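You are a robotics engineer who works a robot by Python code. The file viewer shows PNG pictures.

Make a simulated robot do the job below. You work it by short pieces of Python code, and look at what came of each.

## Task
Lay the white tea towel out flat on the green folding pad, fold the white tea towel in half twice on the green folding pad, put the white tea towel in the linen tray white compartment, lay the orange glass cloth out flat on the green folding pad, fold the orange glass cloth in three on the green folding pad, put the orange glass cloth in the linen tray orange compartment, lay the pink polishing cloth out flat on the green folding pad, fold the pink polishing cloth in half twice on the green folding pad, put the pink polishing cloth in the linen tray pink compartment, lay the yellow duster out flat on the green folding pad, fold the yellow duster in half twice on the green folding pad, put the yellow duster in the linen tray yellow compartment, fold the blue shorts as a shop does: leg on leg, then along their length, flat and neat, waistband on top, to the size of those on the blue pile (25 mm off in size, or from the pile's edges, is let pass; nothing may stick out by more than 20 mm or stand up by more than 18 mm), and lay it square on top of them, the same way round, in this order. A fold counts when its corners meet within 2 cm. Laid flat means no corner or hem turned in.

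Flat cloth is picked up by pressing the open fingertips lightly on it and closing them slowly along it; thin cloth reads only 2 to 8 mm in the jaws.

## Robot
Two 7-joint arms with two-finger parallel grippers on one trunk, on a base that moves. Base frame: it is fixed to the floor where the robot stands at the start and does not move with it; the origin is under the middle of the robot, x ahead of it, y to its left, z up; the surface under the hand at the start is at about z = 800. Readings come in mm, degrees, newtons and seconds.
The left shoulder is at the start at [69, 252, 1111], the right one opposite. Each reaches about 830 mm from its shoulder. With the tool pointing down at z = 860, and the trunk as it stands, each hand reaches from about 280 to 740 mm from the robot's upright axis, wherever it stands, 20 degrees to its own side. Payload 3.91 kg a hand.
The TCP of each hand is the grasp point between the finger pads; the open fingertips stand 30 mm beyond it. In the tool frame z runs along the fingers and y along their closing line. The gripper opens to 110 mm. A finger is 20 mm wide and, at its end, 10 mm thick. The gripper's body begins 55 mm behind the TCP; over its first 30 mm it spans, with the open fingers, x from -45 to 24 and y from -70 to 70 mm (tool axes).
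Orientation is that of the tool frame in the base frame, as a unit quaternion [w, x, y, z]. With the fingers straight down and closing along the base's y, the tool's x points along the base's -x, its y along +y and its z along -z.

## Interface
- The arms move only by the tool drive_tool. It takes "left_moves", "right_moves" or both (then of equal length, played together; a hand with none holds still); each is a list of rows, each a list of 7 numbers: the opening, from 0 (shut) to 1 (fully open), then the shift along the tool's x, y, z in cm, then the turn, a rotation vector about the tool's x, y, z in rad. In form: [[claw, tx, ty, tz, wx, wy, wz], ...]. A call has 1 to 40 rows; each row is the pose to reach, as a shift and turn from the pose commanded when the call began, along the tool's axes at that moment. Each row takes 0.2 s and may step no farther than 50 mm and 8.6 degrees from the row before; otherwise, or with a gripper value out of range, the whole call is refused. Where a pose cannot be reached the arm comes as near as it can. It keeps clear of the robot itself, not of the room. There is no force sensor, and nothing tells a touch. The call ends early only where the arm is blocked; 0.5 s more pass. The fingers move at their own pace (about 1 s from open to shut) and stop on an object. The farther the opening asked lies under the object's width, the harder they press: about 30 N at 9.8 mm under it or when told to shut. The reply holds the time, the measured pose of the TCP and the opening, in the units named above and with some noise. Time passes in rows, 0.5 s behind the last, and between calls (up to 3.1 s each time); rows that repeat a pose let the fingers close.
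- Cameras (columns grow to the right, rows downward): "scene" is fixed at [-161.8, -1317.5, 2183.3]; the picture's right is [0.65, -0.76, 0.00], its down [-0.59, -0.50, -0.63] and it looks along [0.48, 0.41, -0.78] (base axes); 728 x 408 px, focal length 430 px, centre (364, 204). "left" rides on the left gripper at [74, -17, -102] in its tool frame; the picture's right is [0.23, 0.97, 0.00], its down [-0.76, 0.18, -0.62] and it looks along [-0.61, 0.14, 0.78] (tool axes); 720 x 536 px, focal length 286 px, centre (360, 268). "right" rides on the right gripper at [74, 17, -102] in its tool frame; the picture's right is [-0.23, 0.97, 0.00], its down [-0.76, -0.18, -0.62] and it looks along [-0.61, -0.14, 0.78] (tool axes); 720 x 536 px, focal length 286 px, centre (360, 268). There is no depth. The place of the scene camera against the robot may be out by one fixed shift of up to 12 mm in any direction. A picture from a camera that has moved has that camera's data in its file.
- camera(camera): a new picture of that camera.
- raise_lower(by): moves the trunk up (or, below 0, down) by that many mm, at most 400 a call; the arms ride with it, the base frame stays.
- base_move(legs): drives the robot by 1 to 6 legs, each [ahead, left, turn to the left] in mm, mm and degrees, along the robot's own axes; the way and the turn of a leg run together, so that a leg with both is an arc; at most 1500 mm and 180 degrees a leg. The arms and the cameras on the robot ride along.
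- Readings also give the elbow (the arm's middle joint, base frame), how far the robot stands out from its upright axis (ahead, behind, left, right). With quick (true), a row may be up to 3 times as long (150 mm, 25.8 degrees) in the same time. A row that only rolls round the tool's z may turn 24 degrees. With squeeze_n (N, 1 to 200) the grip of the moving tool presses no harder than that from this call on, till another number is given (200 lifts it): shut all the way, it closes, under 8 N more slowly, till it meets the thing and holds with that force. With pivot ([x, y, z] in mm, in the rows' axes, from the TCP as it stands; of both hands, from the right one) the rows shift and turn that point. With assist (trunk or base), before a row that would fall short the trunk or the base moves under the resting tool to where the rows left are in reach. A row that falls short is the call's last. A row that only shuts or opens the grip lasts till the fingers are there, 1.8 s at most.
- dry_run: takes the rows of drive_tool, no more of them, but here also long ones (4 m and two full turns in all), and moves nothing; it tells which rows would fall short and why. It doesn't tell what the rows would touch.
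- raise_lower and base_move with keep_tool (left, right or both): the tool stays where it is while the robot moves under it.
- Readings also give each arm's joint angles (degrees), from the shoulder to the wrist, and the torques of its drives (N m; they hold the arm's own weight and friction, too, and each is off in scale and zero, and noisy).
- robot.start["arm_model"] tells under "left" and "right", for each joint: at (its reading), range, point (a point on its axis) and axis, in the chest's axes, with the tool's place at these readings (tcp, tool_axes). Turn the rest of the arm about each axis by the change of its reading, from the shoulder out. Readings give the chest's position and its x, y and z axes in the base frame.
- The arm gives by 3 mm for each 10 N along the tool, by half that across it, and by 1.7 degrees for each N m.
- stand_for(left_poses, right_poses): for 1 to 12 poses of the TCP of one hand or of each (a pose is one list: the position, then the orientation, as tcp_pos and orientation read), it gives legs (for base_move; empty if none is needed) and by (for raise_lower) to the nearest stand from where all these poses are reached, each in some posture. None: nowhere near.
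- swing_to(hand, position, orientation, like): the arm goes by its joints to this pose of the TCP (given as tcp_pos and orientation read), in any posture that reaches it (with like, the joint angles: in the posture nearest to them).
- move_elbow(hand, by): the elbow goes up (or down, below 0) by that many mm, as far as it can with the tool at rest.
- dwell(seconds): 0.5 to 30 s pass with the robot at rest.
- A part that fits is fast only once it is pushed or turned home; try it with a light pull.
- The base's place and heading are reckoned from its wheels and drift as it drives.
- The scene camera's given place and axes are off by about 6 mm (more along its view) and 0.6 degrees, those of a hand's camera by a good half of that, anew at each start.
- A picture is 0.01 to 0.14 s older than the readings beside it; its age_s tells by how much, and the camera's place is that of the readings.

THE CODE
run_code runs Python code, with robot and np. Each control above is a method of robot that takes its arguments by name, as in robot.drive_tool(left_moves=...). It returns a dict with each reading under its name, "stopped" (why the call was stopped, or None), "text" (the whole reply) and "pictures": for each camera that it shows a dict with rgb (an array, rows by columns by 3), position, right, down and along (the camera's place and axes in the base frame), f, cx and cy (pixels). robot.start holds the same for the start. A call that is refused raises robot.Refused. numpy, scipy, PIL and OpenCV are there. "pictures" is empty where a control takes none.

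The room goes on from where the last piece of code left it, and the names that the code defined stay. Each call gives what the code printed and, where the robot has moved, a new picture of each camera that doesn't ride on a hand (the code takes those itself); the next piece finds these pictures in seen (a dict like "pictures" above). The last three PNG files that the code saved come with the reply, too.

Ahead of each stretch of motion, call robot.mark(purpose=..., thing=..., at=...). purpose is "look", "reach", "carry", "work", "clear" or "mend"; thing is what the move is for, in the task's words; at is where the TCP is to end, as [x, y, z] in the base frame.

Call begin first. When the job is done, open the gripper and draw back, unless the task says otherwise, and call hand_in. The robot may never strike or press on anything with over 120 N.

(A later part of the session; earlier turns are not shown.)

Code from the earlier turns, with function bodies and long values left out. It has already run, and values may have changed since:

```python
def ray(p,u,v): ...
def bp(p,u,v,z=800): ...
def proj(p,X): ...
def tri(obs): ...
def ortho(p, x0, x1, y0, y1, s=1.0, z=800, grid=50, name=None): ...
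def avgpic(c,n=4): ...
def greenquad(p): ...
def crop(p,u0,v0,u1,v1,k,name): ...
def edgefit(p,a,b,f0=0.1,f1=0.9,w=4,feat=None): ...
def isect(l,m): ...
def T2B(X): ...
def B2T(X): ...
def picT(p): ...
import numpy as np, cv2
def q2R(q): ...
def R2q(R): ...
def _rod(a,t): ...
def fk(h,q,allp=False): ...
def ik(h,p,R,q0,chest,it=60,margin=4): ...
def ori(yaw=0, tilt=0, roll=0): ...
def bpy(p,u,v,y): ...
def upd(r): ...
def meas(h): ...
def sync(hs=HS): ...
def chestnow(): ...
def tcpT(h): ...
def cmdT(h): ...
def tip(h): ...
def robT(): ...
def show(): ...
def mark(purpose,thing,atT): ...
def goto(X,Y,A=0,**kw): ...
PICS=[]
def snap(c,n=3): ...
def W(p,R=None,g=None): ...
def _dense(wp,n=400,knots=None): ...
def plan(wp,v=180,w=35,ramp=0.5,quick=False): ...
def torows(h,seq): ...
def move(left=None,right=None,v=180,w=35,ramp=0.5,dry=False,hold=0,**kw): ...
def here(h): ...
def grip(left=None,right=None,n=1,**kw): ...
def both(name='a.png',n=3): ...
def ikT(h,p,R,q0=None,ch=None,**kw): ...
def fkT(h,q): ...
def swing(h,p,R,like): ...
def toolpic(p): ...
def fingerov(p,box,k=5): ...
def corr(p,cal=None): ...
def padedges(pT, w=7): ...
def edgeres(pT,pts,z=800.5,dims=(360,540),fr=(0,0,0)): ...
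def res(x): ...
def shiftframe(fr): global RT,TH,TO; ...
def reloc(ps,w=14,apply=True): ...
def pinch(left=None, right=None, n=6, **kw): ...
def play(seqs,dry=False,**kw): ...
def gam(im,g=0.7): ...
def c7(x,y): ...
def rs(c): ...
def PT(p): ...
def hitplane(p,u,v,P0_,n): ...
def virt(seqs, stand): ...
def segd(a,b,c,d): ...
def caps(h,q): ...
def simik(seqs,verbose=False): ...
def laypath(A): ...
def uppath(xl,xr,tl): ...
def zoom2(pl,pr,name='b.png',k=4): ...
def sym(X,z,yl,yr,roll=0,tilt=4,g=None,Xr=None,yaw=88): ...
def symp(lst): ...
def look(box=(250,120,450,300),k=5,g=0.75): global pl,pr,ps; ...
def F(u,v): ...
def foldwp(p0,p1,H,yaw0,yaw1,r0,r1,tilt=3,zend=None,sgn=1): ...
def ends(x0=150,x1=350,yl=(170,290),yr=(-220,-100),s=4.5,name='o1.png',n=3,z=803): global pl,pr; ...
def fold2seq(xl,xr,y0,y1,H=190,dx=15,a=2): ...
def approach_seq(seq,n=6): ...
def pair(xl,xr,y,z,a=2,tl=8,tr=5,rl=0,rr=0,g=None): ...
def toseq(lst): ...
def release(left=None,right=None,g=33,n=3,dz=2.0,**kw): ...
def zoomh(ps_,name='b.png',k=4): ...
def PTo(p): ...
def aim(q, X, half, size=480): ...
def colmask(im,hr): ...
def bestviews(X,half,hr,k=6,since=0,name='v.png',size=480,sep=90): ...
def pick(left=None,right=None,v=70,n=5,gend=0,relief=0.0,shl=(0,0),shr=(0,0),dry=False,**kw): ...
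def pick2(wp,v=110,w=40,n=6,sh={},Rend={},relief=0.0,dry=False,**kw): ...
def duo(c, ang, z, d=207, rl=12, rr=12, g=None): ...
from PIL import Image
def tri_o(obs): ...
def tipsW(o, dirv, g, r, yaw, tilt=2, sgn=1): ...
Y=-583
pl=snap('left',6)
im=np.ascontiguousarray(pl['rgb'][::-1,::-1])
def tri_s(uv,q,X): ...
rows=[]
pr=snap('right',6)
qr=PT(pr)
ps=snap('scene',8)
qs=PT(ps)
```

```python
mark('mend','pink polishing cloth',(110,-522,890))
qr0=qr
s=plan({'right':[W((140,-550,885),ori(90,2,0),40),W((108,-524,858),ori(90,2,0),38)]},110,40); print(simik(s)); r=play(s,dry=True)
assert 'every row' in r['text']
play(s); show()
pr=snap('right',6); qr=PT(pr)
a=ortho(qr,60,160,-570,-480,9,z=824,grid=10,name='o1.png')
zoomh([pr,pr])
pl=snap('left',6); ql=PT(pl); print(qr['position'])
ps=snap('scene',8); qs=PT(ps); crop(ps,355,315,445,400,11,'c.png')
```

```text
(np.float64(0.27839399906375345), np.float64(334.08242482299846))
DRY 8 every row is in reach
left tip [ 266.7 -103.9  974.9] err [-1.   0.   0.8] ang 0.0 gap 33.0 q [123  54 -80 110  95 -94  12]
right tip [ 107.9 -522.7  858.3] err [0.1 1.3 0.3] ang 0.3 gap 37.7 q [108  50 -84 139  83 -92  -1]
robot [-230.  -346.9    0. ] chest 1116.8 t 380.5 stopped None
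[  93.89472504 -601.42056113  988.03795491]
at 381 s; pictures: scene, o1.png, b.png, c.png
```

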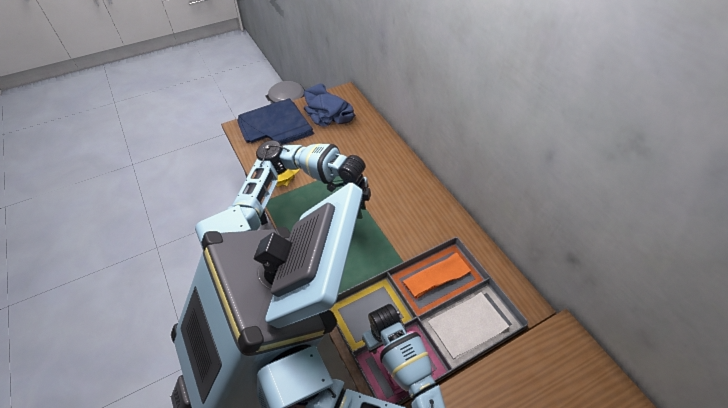

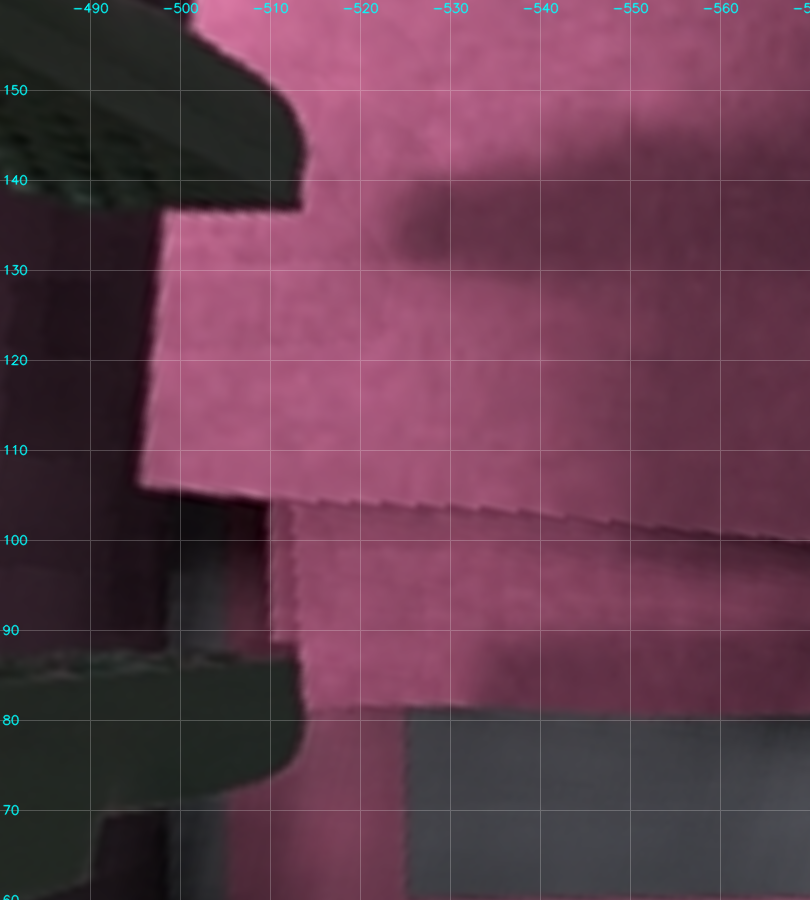

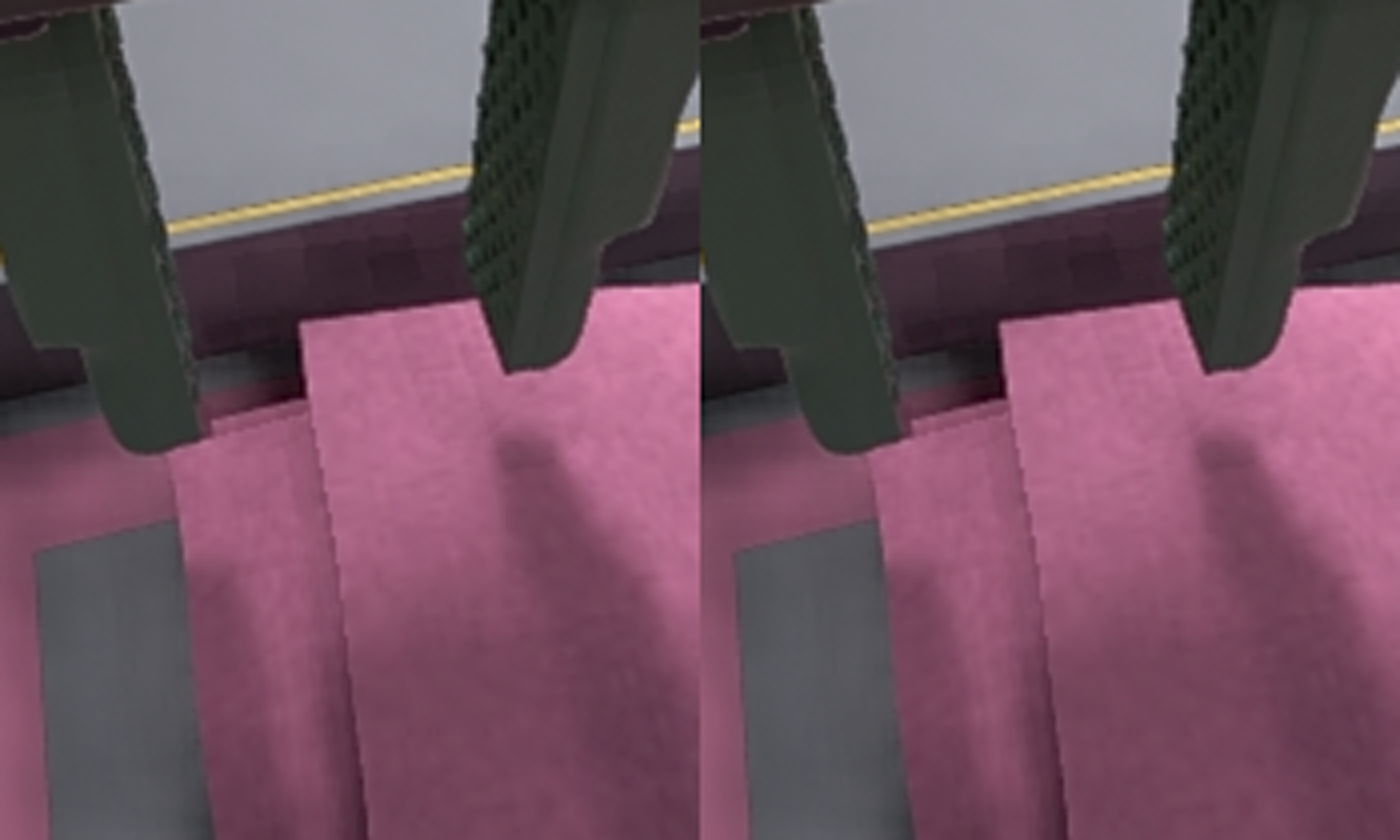

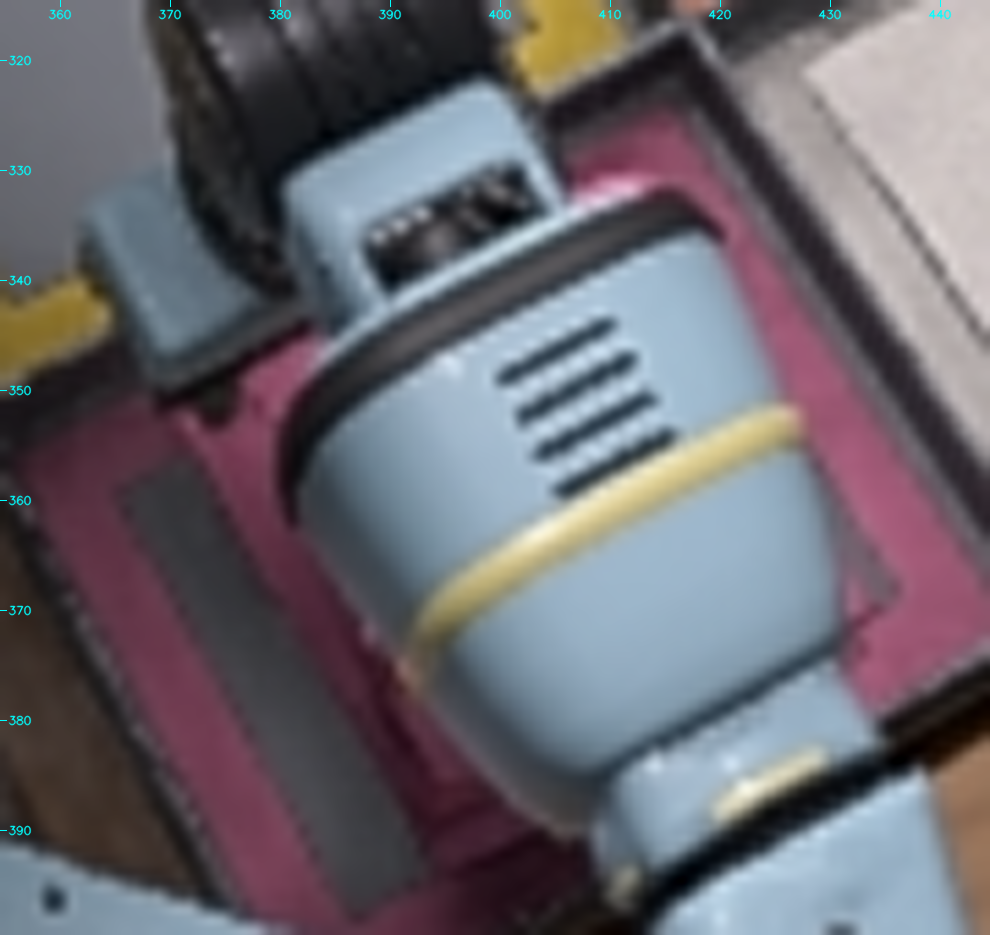

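```python
mark('mend','pink polishing cloth',(120,-515,850))
Rr=ori(87,2,3)
s=plan({'right':[W((114,-516,835),Rr,34),W((114,-515,820.3),Rr,34)]},70,40)
play(s)
pr=snap('right',4); show()
rows=[(np.array([114+0.26*(34-max(g,3)),-515.3,820.3+(0 if g>12 else 0.8)]),Rr,g) for g in [28,22,16,10,4,0,0]]
play({'right':rows}); show()
pr2=snap('right',4); zoomh([pr,pr2])
```

```text
left tip [ 266.5 -104.   975. ] err [-1.2 -0.   0.9] ang 0.0 gap 33.0 q [123  54 -80 110  95 -94  12]
right tip [ 115.1 -513.6  820.7] err [1.1 1.4 0.4] ang 0.2 gap 34.3 q [103  48 -86 134  79 -89  -1]
robot [-230.  -346.9    0. ] chest 1116.8 t 382.0 stopped None
left tip [ 266.6 -104.   974.9] err [-1.1  0.   0.8] ang 0.0 gap 33.0 q [122  54 -80 110  95 -94  12]
right tip [ 122.2 -514.4  820.5] err [ 0.   0.8 -0.6] ang 0.4 gap 5.0 q [104  48 -87 133  79 -88  -2]
robot [-230.  -346.9    0. ] chest 1118.8 t 388.4 stopped None
at 388 s; pictures: scene, b.png
```

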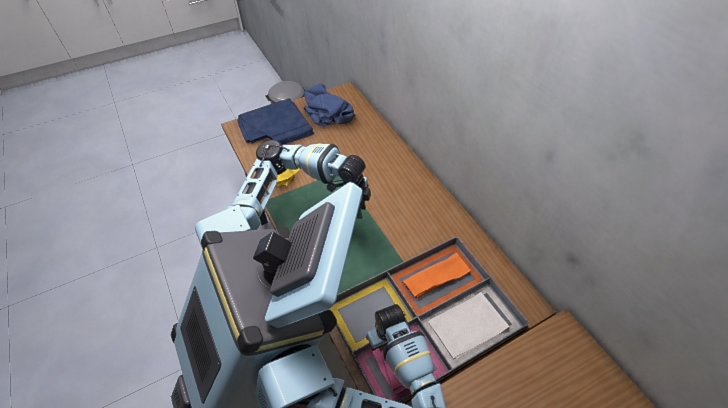

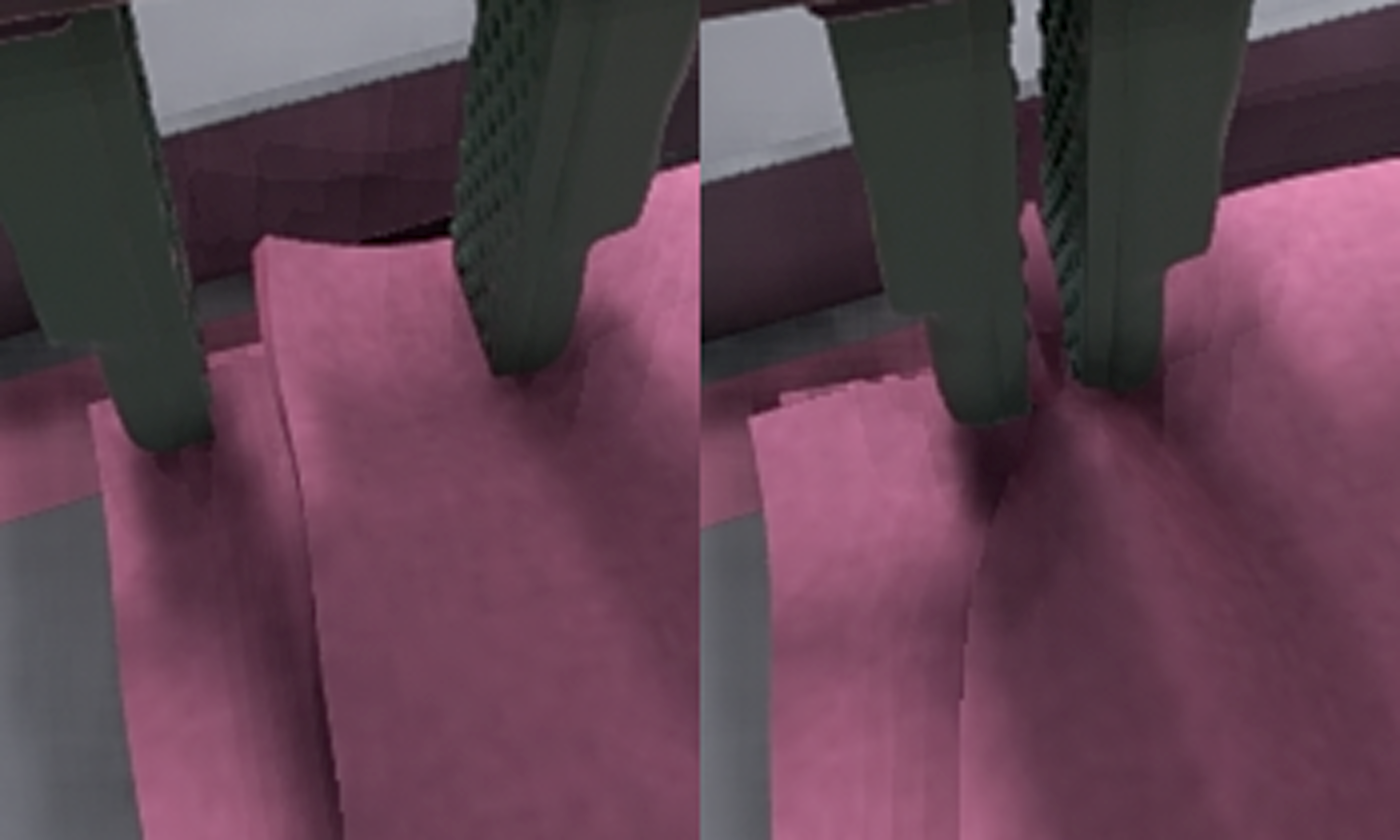

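```python
r=move(right=[W((119,-518,834),Rr,0),W((110,-527,838),Rr,0)],v=40); show()
pr=snap('right',5); qr=PT(pr)
a=ortho(qr,50,160,-580,-480,8,z=820,grid=10,name='o1.png')
im=np.ascontiguousarray(pr['rgb'][::-1,::-1]) 
Image.fromarray(gam(im[230:536,200:520],0.7)).resize((320*3,306*3),Image.BICUBIC).save('c.png')
```

```text
left tip [ 266.7 -103.9  974.9] err [-1.   0.   0.8] ang 0.0 gap 33.0 q [122  54 -80 110  95 -94  12]
right tip [ 110.7 -526.1  838.8] err [0.7 0.9 0.8] ang 0.4 gap 4.8 q [105  50 -86 136  82 -90  -2]
robot [-230.  -346.9    0. ] chest 1118.8 t 390.1 stopped None
at 390 s; pictures: scene, o1.png, c.png
```

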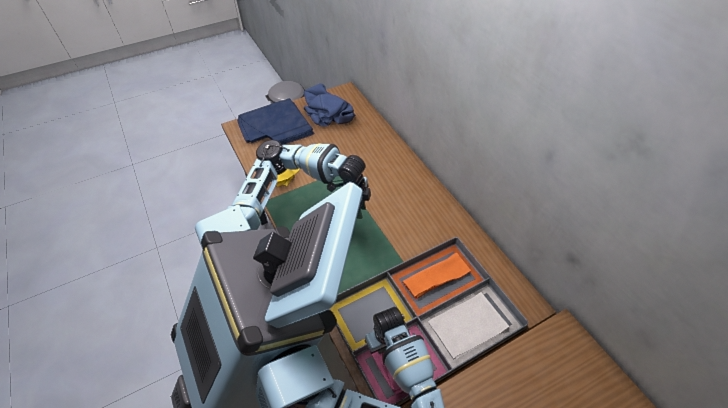

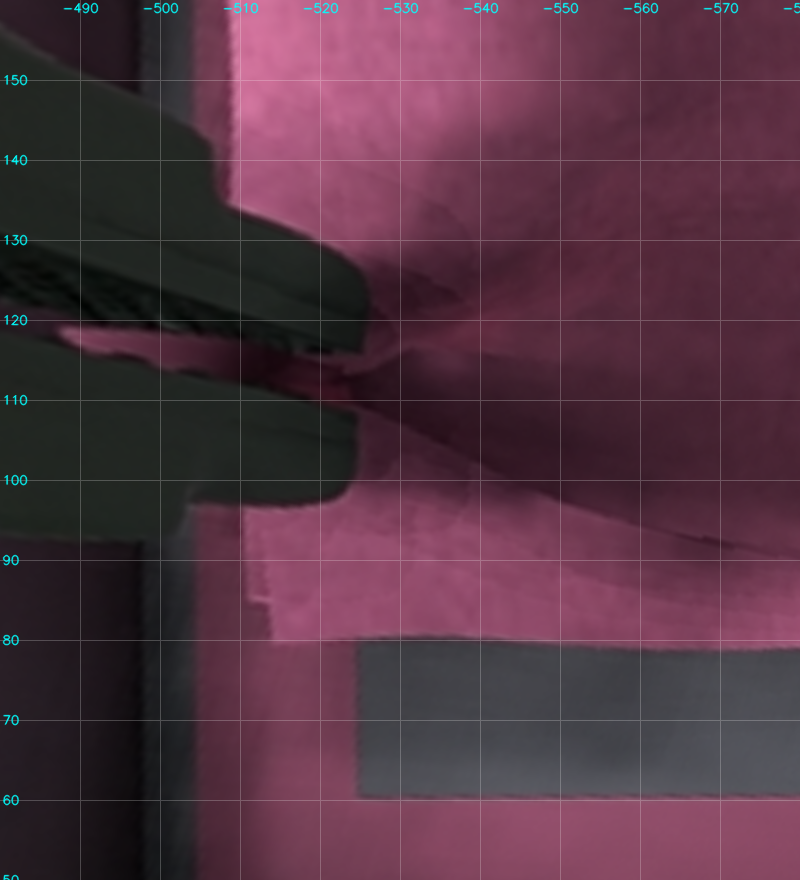

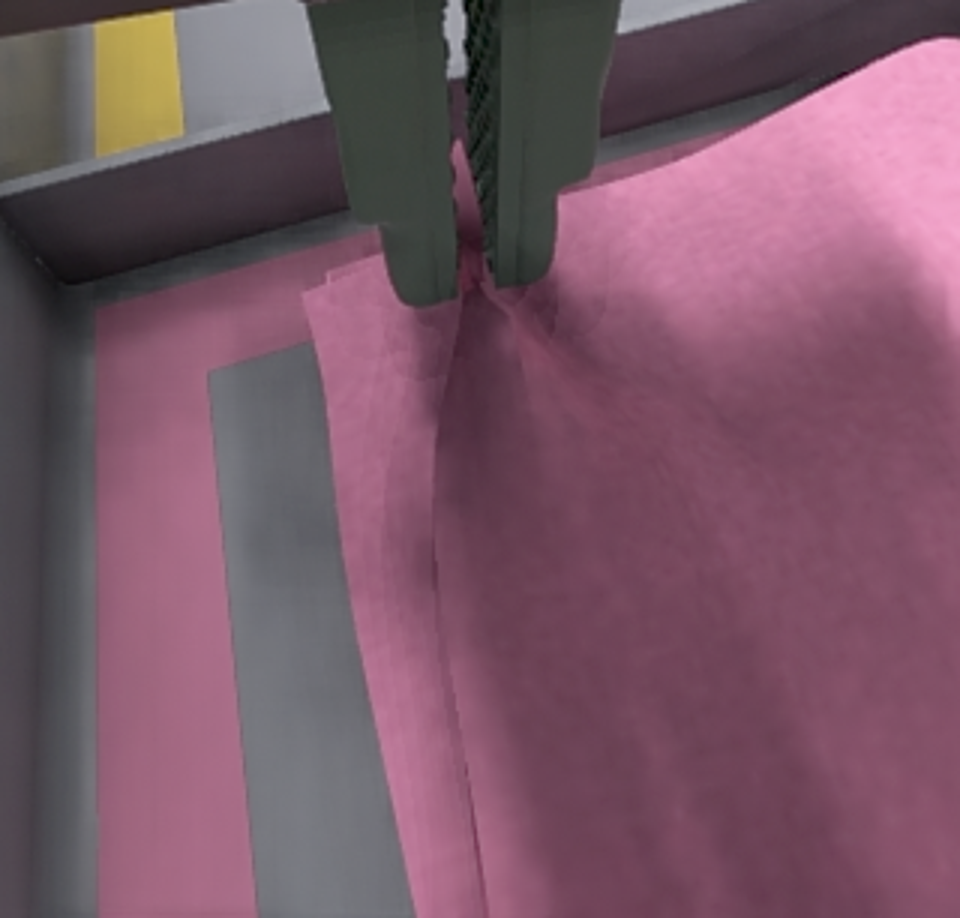

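```python
r=move(right=[W((109,-528,829),Rr,0)],v=40)
mark('clear','pink polishing cloth',(110,-535,915))
release(None,(-8,0))
r=move(right=[W((102,-529,850),Rr,36),W((108,-535,885),ori(87,2,0),44)],v=100); show()
pr=snap('right',6); qr=PT(pr)
a=ortho(qr,50,260,-690,-480,4,z=823,grid=20,name='o1.png')
a=ortho(qr,60,130,-550,-480,12,z=823,grid=10,name='o2.png'); print(qr['position'])
```

```text
left tip [ 266.6 -104.   974.9] err [-1.1  0.   0.8] ang 0.0 gap 33.0 q [122  54 -80 110  95 -94  12]
right tip [ 108.1 -534.6  884.5] err [ 0.3  0.3 -0.5] ang 0.4 gap 43.8 q [109  52 -81 140  88 -93   0]
robot [-230.  -346.9    0. ] chest 1118.8 t 393.3 stopped None
[  89.58559952 -613.03691901 1013.83979661]
at 393 s; pictures: scene, o1.png, o2.png
```

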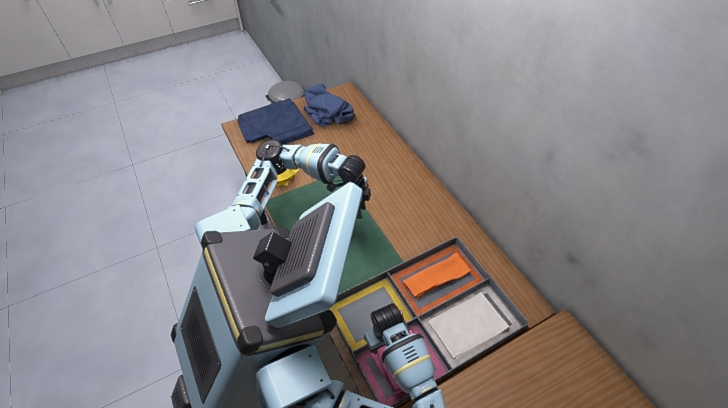

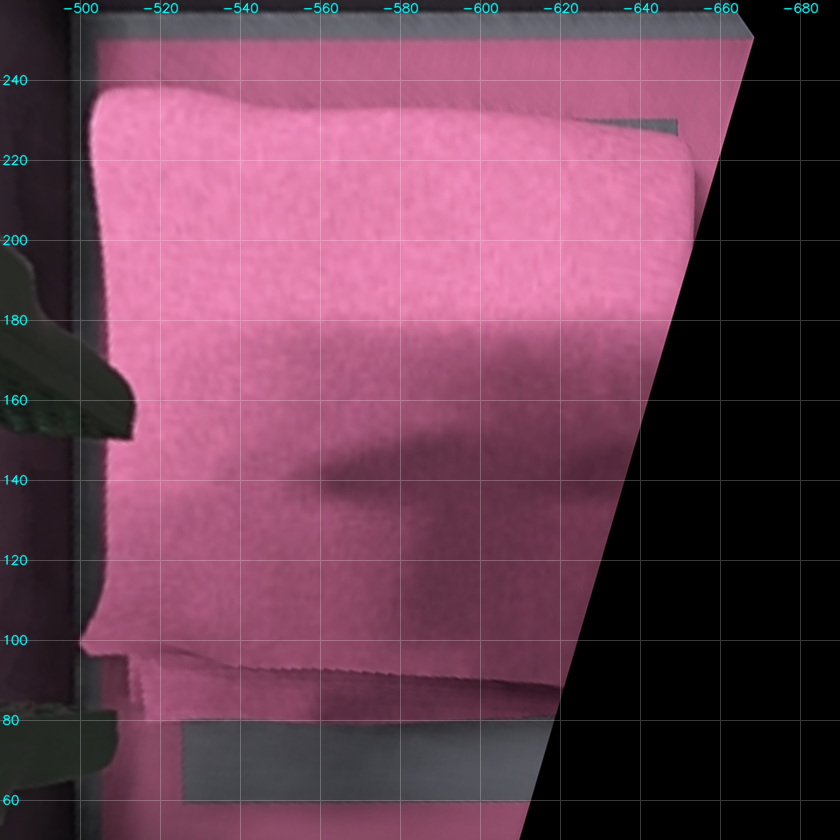

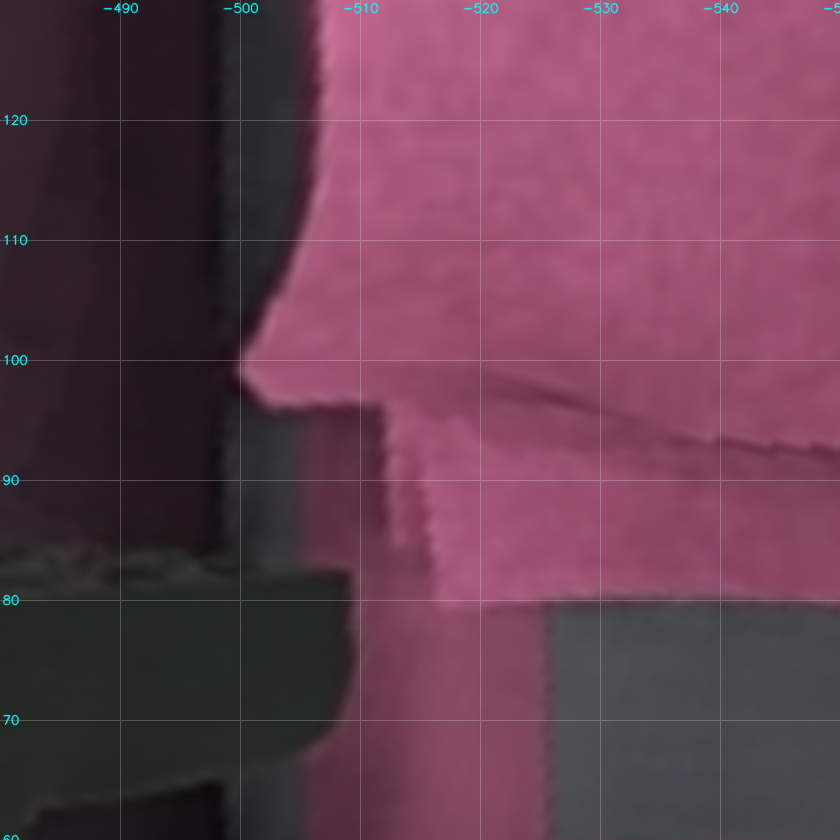

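```python
mark('mend','pink polishing cloth',(73,-518,850))
Rr=ori(88,2,0)
r=move(right=[W((94,-522,850),Rr,44),W((88,-519,830),Rr,44),W((80,-518,824),Rr,44),W((74,-518,819),Rr,44)],v=55)
mark('clear','pink polishing cloth',(100,-530,925))
r=move(right=[W((74,-518,835),Rr,44),W((100,-530,893),ori(88,2,0),50)],v=110); show()
pr=snap('right',6); qr2=PT(pr)
a=ortho(qr2,60,130,-550,-480,12,z=823,grid=10,name='o2.png'); print(qr2['position'])
```

```text
!!! STOPPED None ['right']
left tip [ 266.7 -103.9  974.9] err [-1.   0.   0.8] ang 0.0 gap 33.0 q [122  54 -80 110  95 -93  12]
right tip [  76.1 -516.5  838.8] err [-23.8  13.7 -54.2] ang 0.4 gap 45.1 q [104  49 -86 144  78 -92   6]
robot [-230.  -346.9    0. ] chest 1119.8 t 397.3 stopped None
Traceback (most recent call last):
  File "code143", line 5, in <module>
    r=move(right=[W((74,-518,835),Rr,44),W((100,-530,893),ori(88,2,0),50)],v=110); show()
  File "code19", line 7, in play
    with contextlib.redirect_stdout(b): r=_play(seqs,dry,**kw)
                                          ~~~~~^^^^^^^^^^^^^^^
RuntimeError: move fell short
at 397 s; pictures: scene
```

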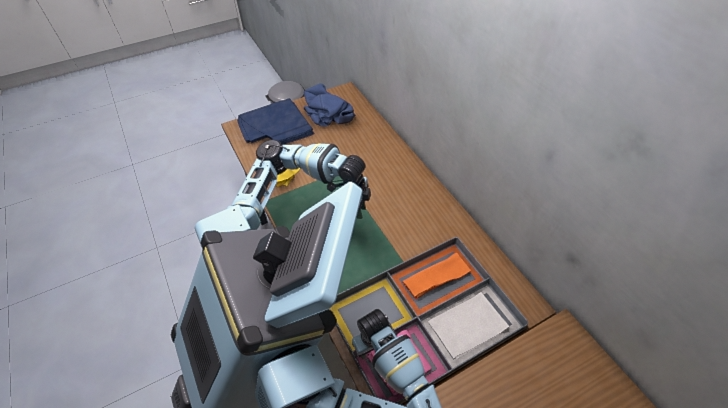

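```python
sync(('right',))
seq=[W((95,-524,858),Rr,46),W((112,-536,888),ori(88,2,0),56)]
r=move(right=seq,v=110,dry=True)
assert 'every row' in r['text']
r=move(right=seq,v=110); show()
pr=snap('right',6); qr2=PT(pr)
a=ortho(qr2,60,130,-550,-480,12,z=823,grid=10,name='o2.png'); print(qr2['position'])
Image.fromarray(pr['rgb'][::-1,::-1]).save('a.png')
```

```text
DRY 6 every row is in reach
left tip [ 266.7 -103.9  974.7] err [-1.   0.   0.6] ang 0.0 gap 33.0 q [122  54 -80 110  95 -93  12]
right tip [ 115.2 -536.3  890.2] err [ 3.4 -0.6  2.2] ang 0.5 gap 55.1 q [110  53 -81 139  89 -93  -2]
robot [-230.  -346.9    0. ] chest 1120.5 t 398.8 stopped None
[  96.87389479 -615.59181706 1019.72668286]
at 399 s; pictures: scene, o2.png, a.png
```

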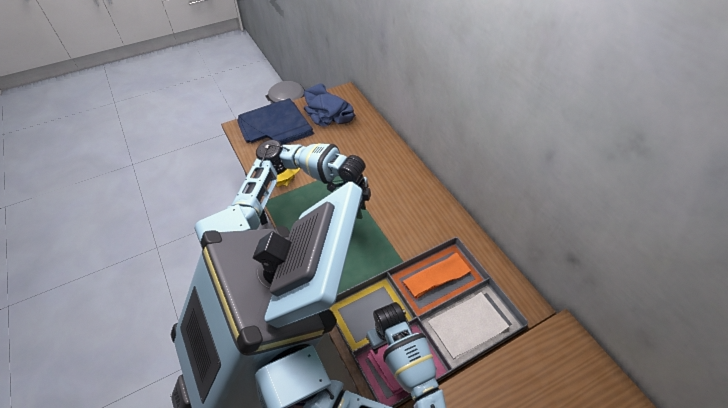

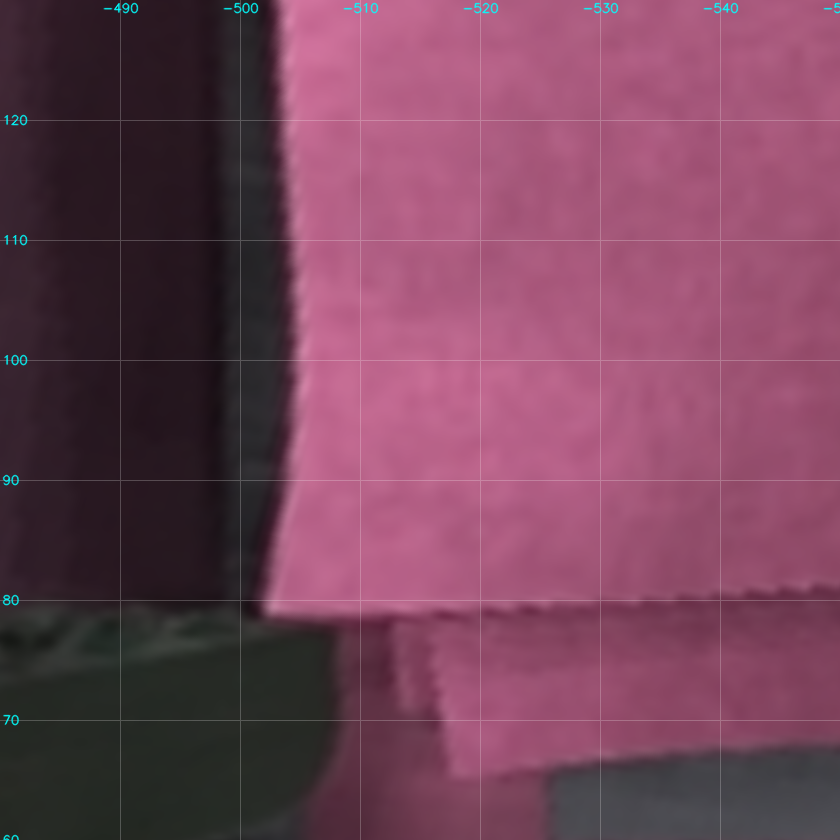

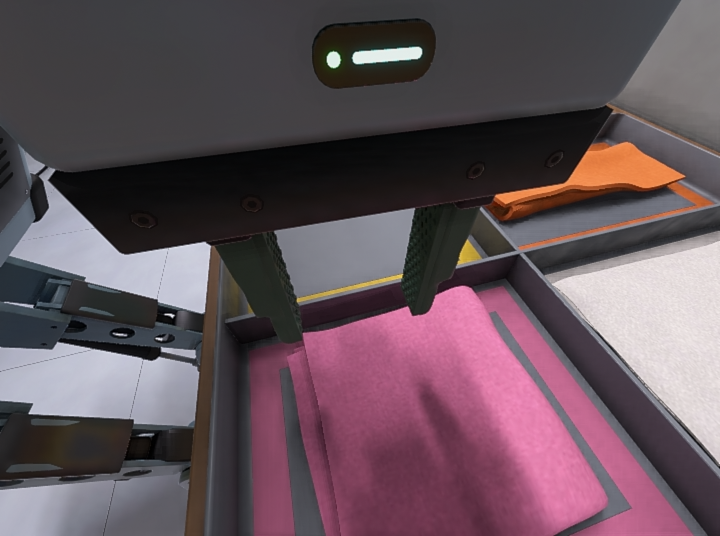

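```python
sync(('right',))
mark('clear','pink polishing cloth',(175,-500,950))
seq=[W((150,-520,905),ori(98,4,0),50),W((165,-490,920),ori(110,6,0),50)]
r=move(right=seq,v=130,dry=True)
assert 'every row' in r['text']
r=move(right=seq,v=130); show()
pr=snap('right',6); qr3=PT(pr)
a=ortho(qr3,50,120,-550,-480,12,z=823,grid=10,name='o2.png'); print(qr3['position'])
ps=snap('scene',8); qs=PT(ps); crop(ps,355,315,445,400,11,'c.png')
```

```text
DRY 6 every row is in reach
left tip [ 266.6 -104.1  974.9] err [-1.  -0.1  0.8] ang 0.0 gap 33.0 q [122  54 -80 110  95 -93  12]
right tip [ 162.  -488.8  919. ] err [-3.1  1.1 -1. ] ang 0.2 gap 50.2 q [113  43 -78 126  94 -94 -27]
robot [-230.  -346.9    0. ] chest 1120.5 t 400.4 stopped None
[ 179.05590226 -576.56027693 1043.29231634]
at 400 s; pictures: scene, o2.png, c.png
```

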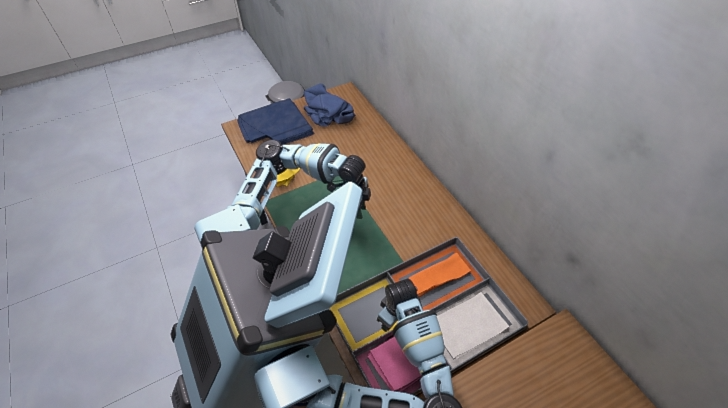

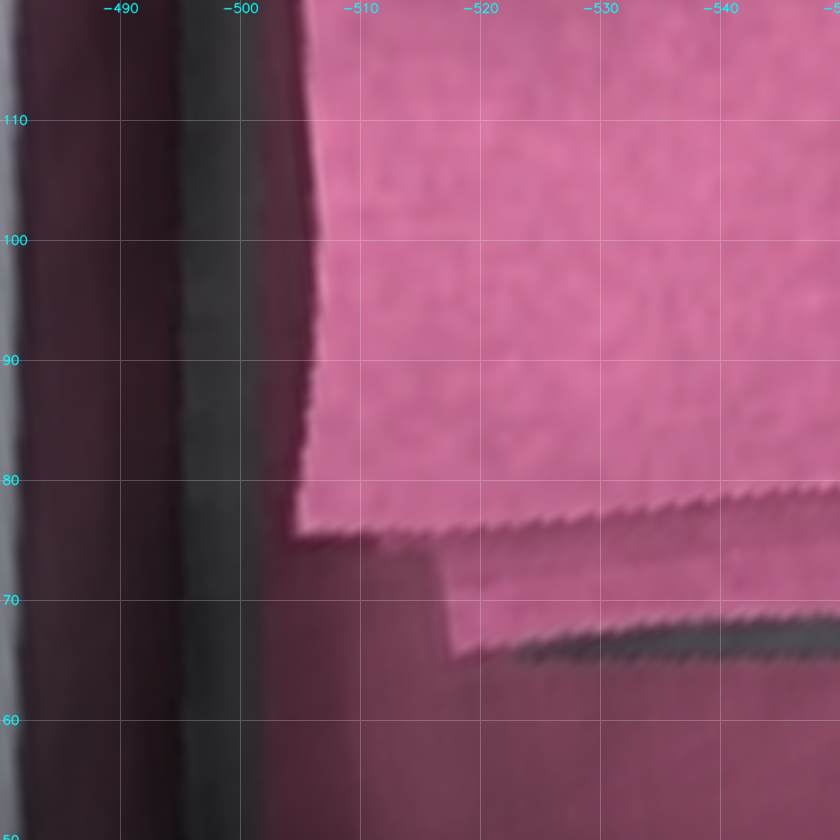

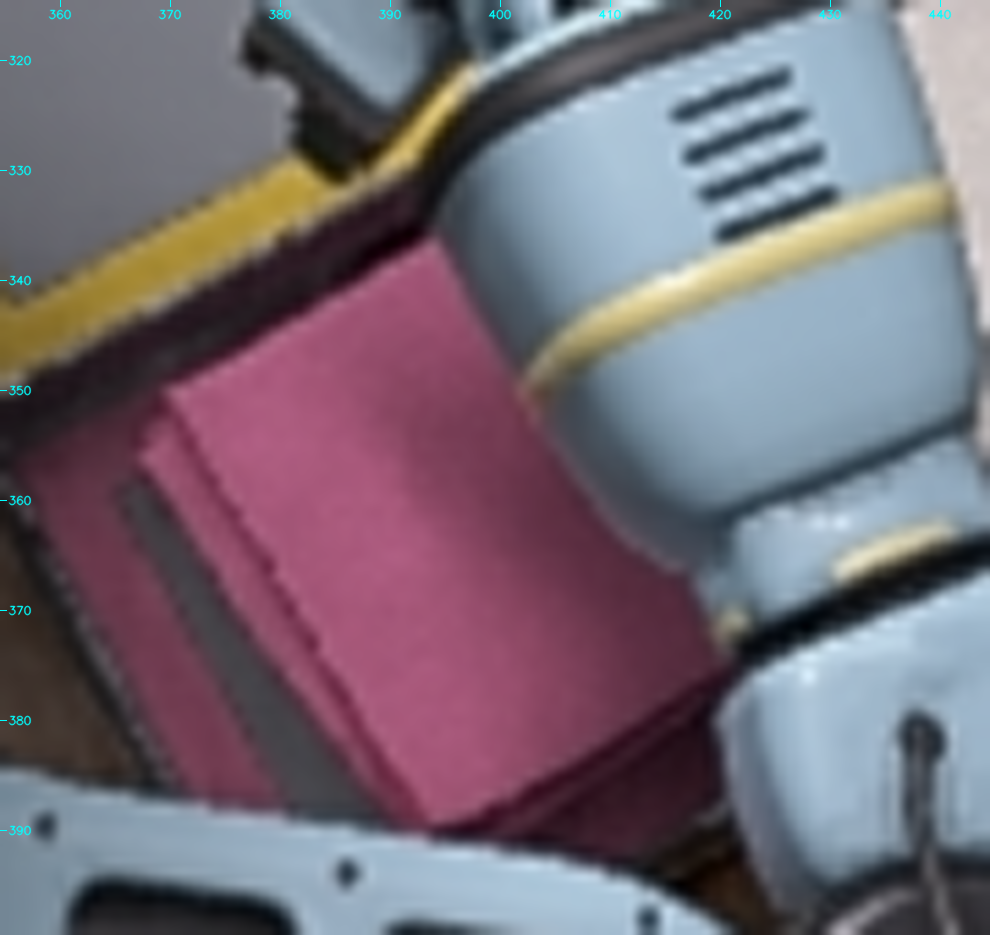

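```python
t_=tri_o([(qr2,(79,-502,823)),(qr3,(75.4,-504.6,823))]); i_=tri_o([(qr2,(65,-517.7,823)),(qr3,(65.2,-517.8,823))]); l_=tri_o([(qr2,(70.5,-513.5,823)),(qr3,(74,-511.8,823))])
print(t_,i_,l_); print(np.linalg.norm((t_[0]-i_[0])[:2]), np.linalg.norm(t_[0]-i_[0]))
V=bestviews(np.array([145,410,825.]),150,(20,35,100,80),k=6,since=0,sep=120)
```

```text
(array([  79.93918989, -507.71619895,  832.76976263]), [array([-0.1, -0.1]), array([0. , 0.1])]) (array([  65.0157569 , -517.65813811,  822.75982265]), [array([-0.1, -0.1]), array([0. , 0.1])]) (array([  69.37295142, -508.84580288,  813.62464429]), [array([-0.2, -0.2]), array([0.1, 0.3])])
17.931843357830697 20.536550455660485
at 400 s; pictures: v.png
```

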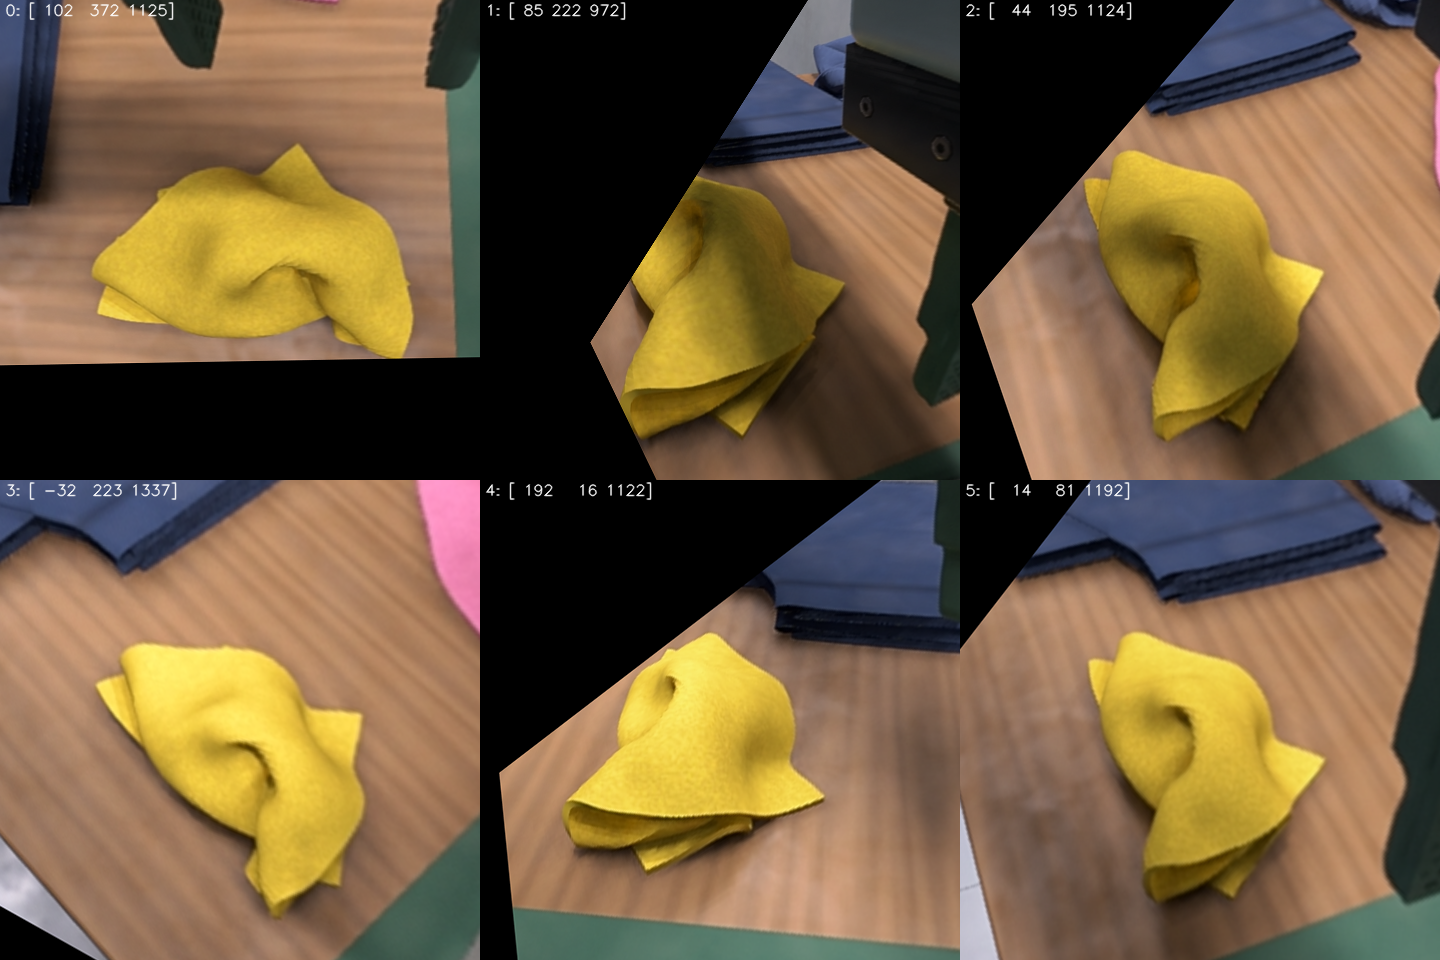

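```python
def big(V,idx,X,half,size=700,name='v.png',g=0.9):
    ims=[]
    for i in idx:
        q=V[i]['src'] if 'src' in V[i] else V[i]
        ims.append(q)
    return ims
print(V[0].keys(), type(PICS), len(PICS))
print(PICS[-1].keys() if isinstance(PICS[-1],dict) else type(PICS[-1]))
V=bestviews(np.array([140,340,820.]),90,(20,35,100,80),k=6,since=0,sep=100)
```

```text
dict_keys(['position', 'right', 'down', 'along', 'f', 'cx', 'cy', 'rgb']) <class 'list'> 232
dict_keys(['position', 'right', 'down', 'along', 'f', 'cx', 'cy', 'age_s', 'rgb', 'cam', 't', 'rob', 'TO', 'TH'])
at 400 s; pictures: v.png
```

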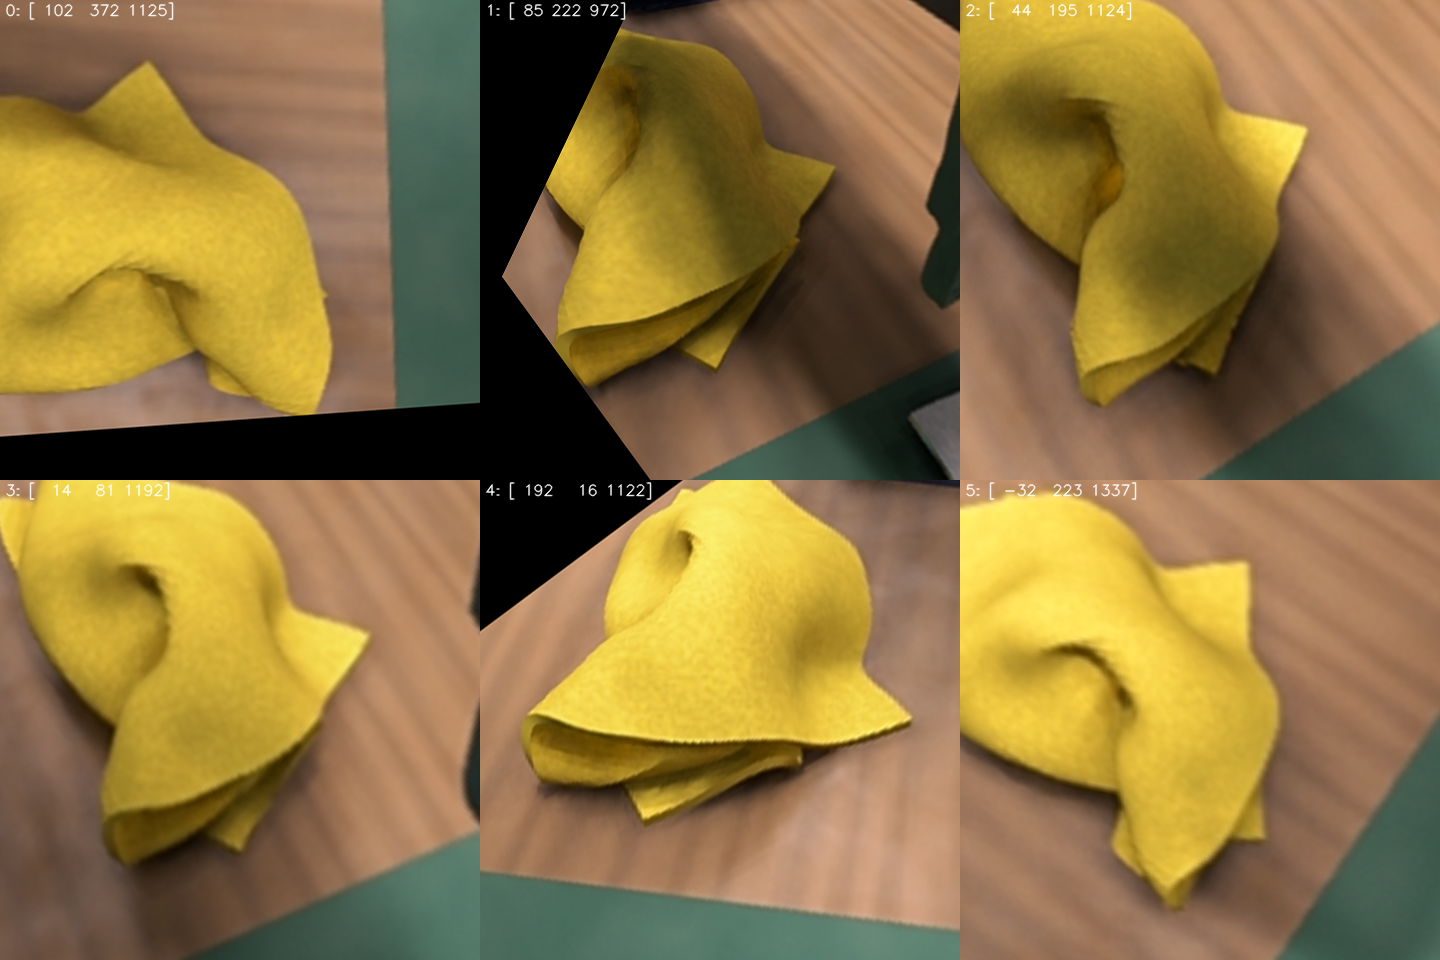

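```python
def tv(*obs):
    o=[(V[i],u-480*(i%3),v-480*(i//3)) for i,u,v in obs]
    X,res=tri(o); return np.round(X,1),np.round([np.linalg.norm(e) for e in res],1)
print('A',tv((0,148,62),(1,835,166),(2,1307,129),(3,370,634),(4,912,719),(5,1249,562)))
print('B',tv((0,326,295),(1,717,367),(2,1215,376),(3,241,852),(4,646,822),(5,1264,838)))
print('Z',tv((1,798,242),(3,321,720),(4,801,760)))
print('loop top',tv((1,565,333),(3,110,812),(4,535,714)))
print('A edge2',tv((0,85,112),(1,765,146),(2,1226,110),(3,290,606),(4,863,667),(5,1160,570)))
V0=V
V=bestviews(np.array([130,470,820.]),90,(20,35,100,80),k=6,since=0,sep=100)
```

```text
A (array([213.9, 370.2, 802.6]), array([10.8,  3.5,  3.3,  2.6,  4.8,  9.3]))
B (array([120.1, 300.4, 800.2]), array([8. , 6.4, 6.2, 3.8, 5.7, 7.6]))
Z (array([171.6, 333.8, 809.7]), array([0.3, 0.7, 0.6]))
loop top (array([ 77.8, 312.5, 838.1]), array([2. , 3.2, 1.6]))
A edge2 (array([191. , 396.6, 804. ]), array([8.1, 1.6, 3.8, 0.6, 3.1, 7.4]))
at 400 s; pictures: v.png
```

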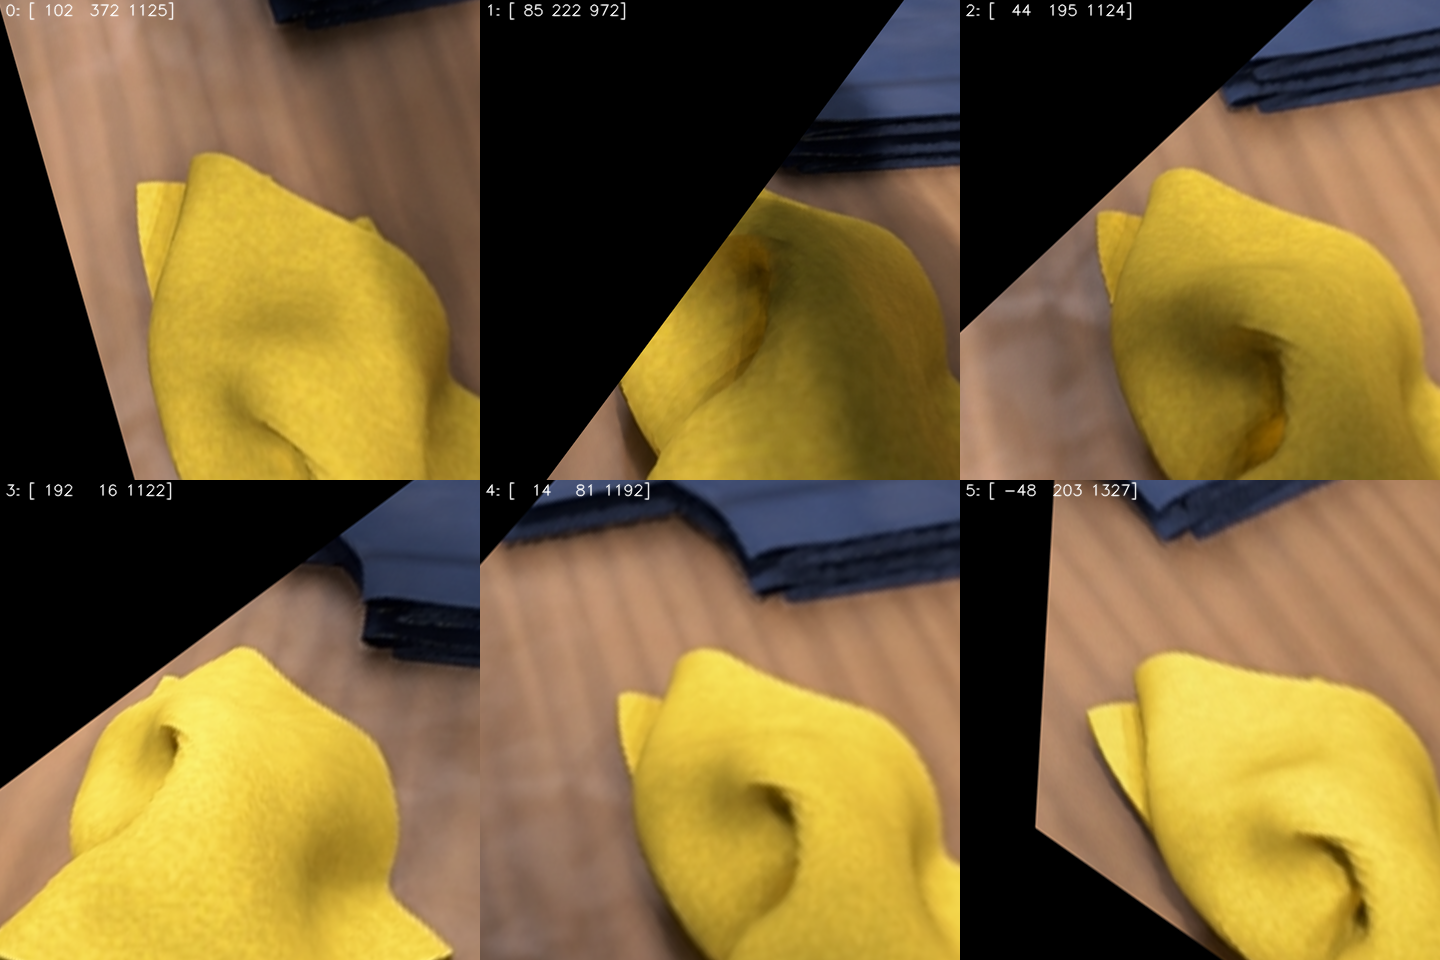

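```python
sync(('right',))
mark('reach','yellow duster',(215,375,880))
goto(-275,335,0); show()
pl,pr=both()
reloc([pl,pr]); show()
a=ortho(PT(pr),40,280,250,540,3,z=803,grid=20,name='o1.png')
```

```text
left tip [230.2 593.  973.2] err [0. 0. 0.] ang 0.0 gap 33.0 q [122  54 -80 110  95 -93  12]
right tip [116.3 210.4 918.9] err [0. 0. 0.] ang 0.0 gap 50.2 q [112  43 -78 126  94 -94 -27]
robot [-273.9  352.9   -0.7] chest 1121.2 t 407.1 stopped None
reloc [-3.51  7.43 -0.22] [[21, 1, 15, 0], [27, 4, 0, 8]] res 0.96
left tip [231.5 586.5 973.2] err [0. 0. 0.] ang 0.0 gap 33.0 q [122  54 -80 110  95 -93  12]
right tip [119.  203.4 918.9] err [0. 0. 0.] ang 0.0 gap 50.2 q [112  43 -78 126  94 -94 -27]
robot [-271.7  344.5   -0.4] chest 1121.2 t 407.1 stopped None
at 407 s; pictures: scene, a.png, o1.png
```

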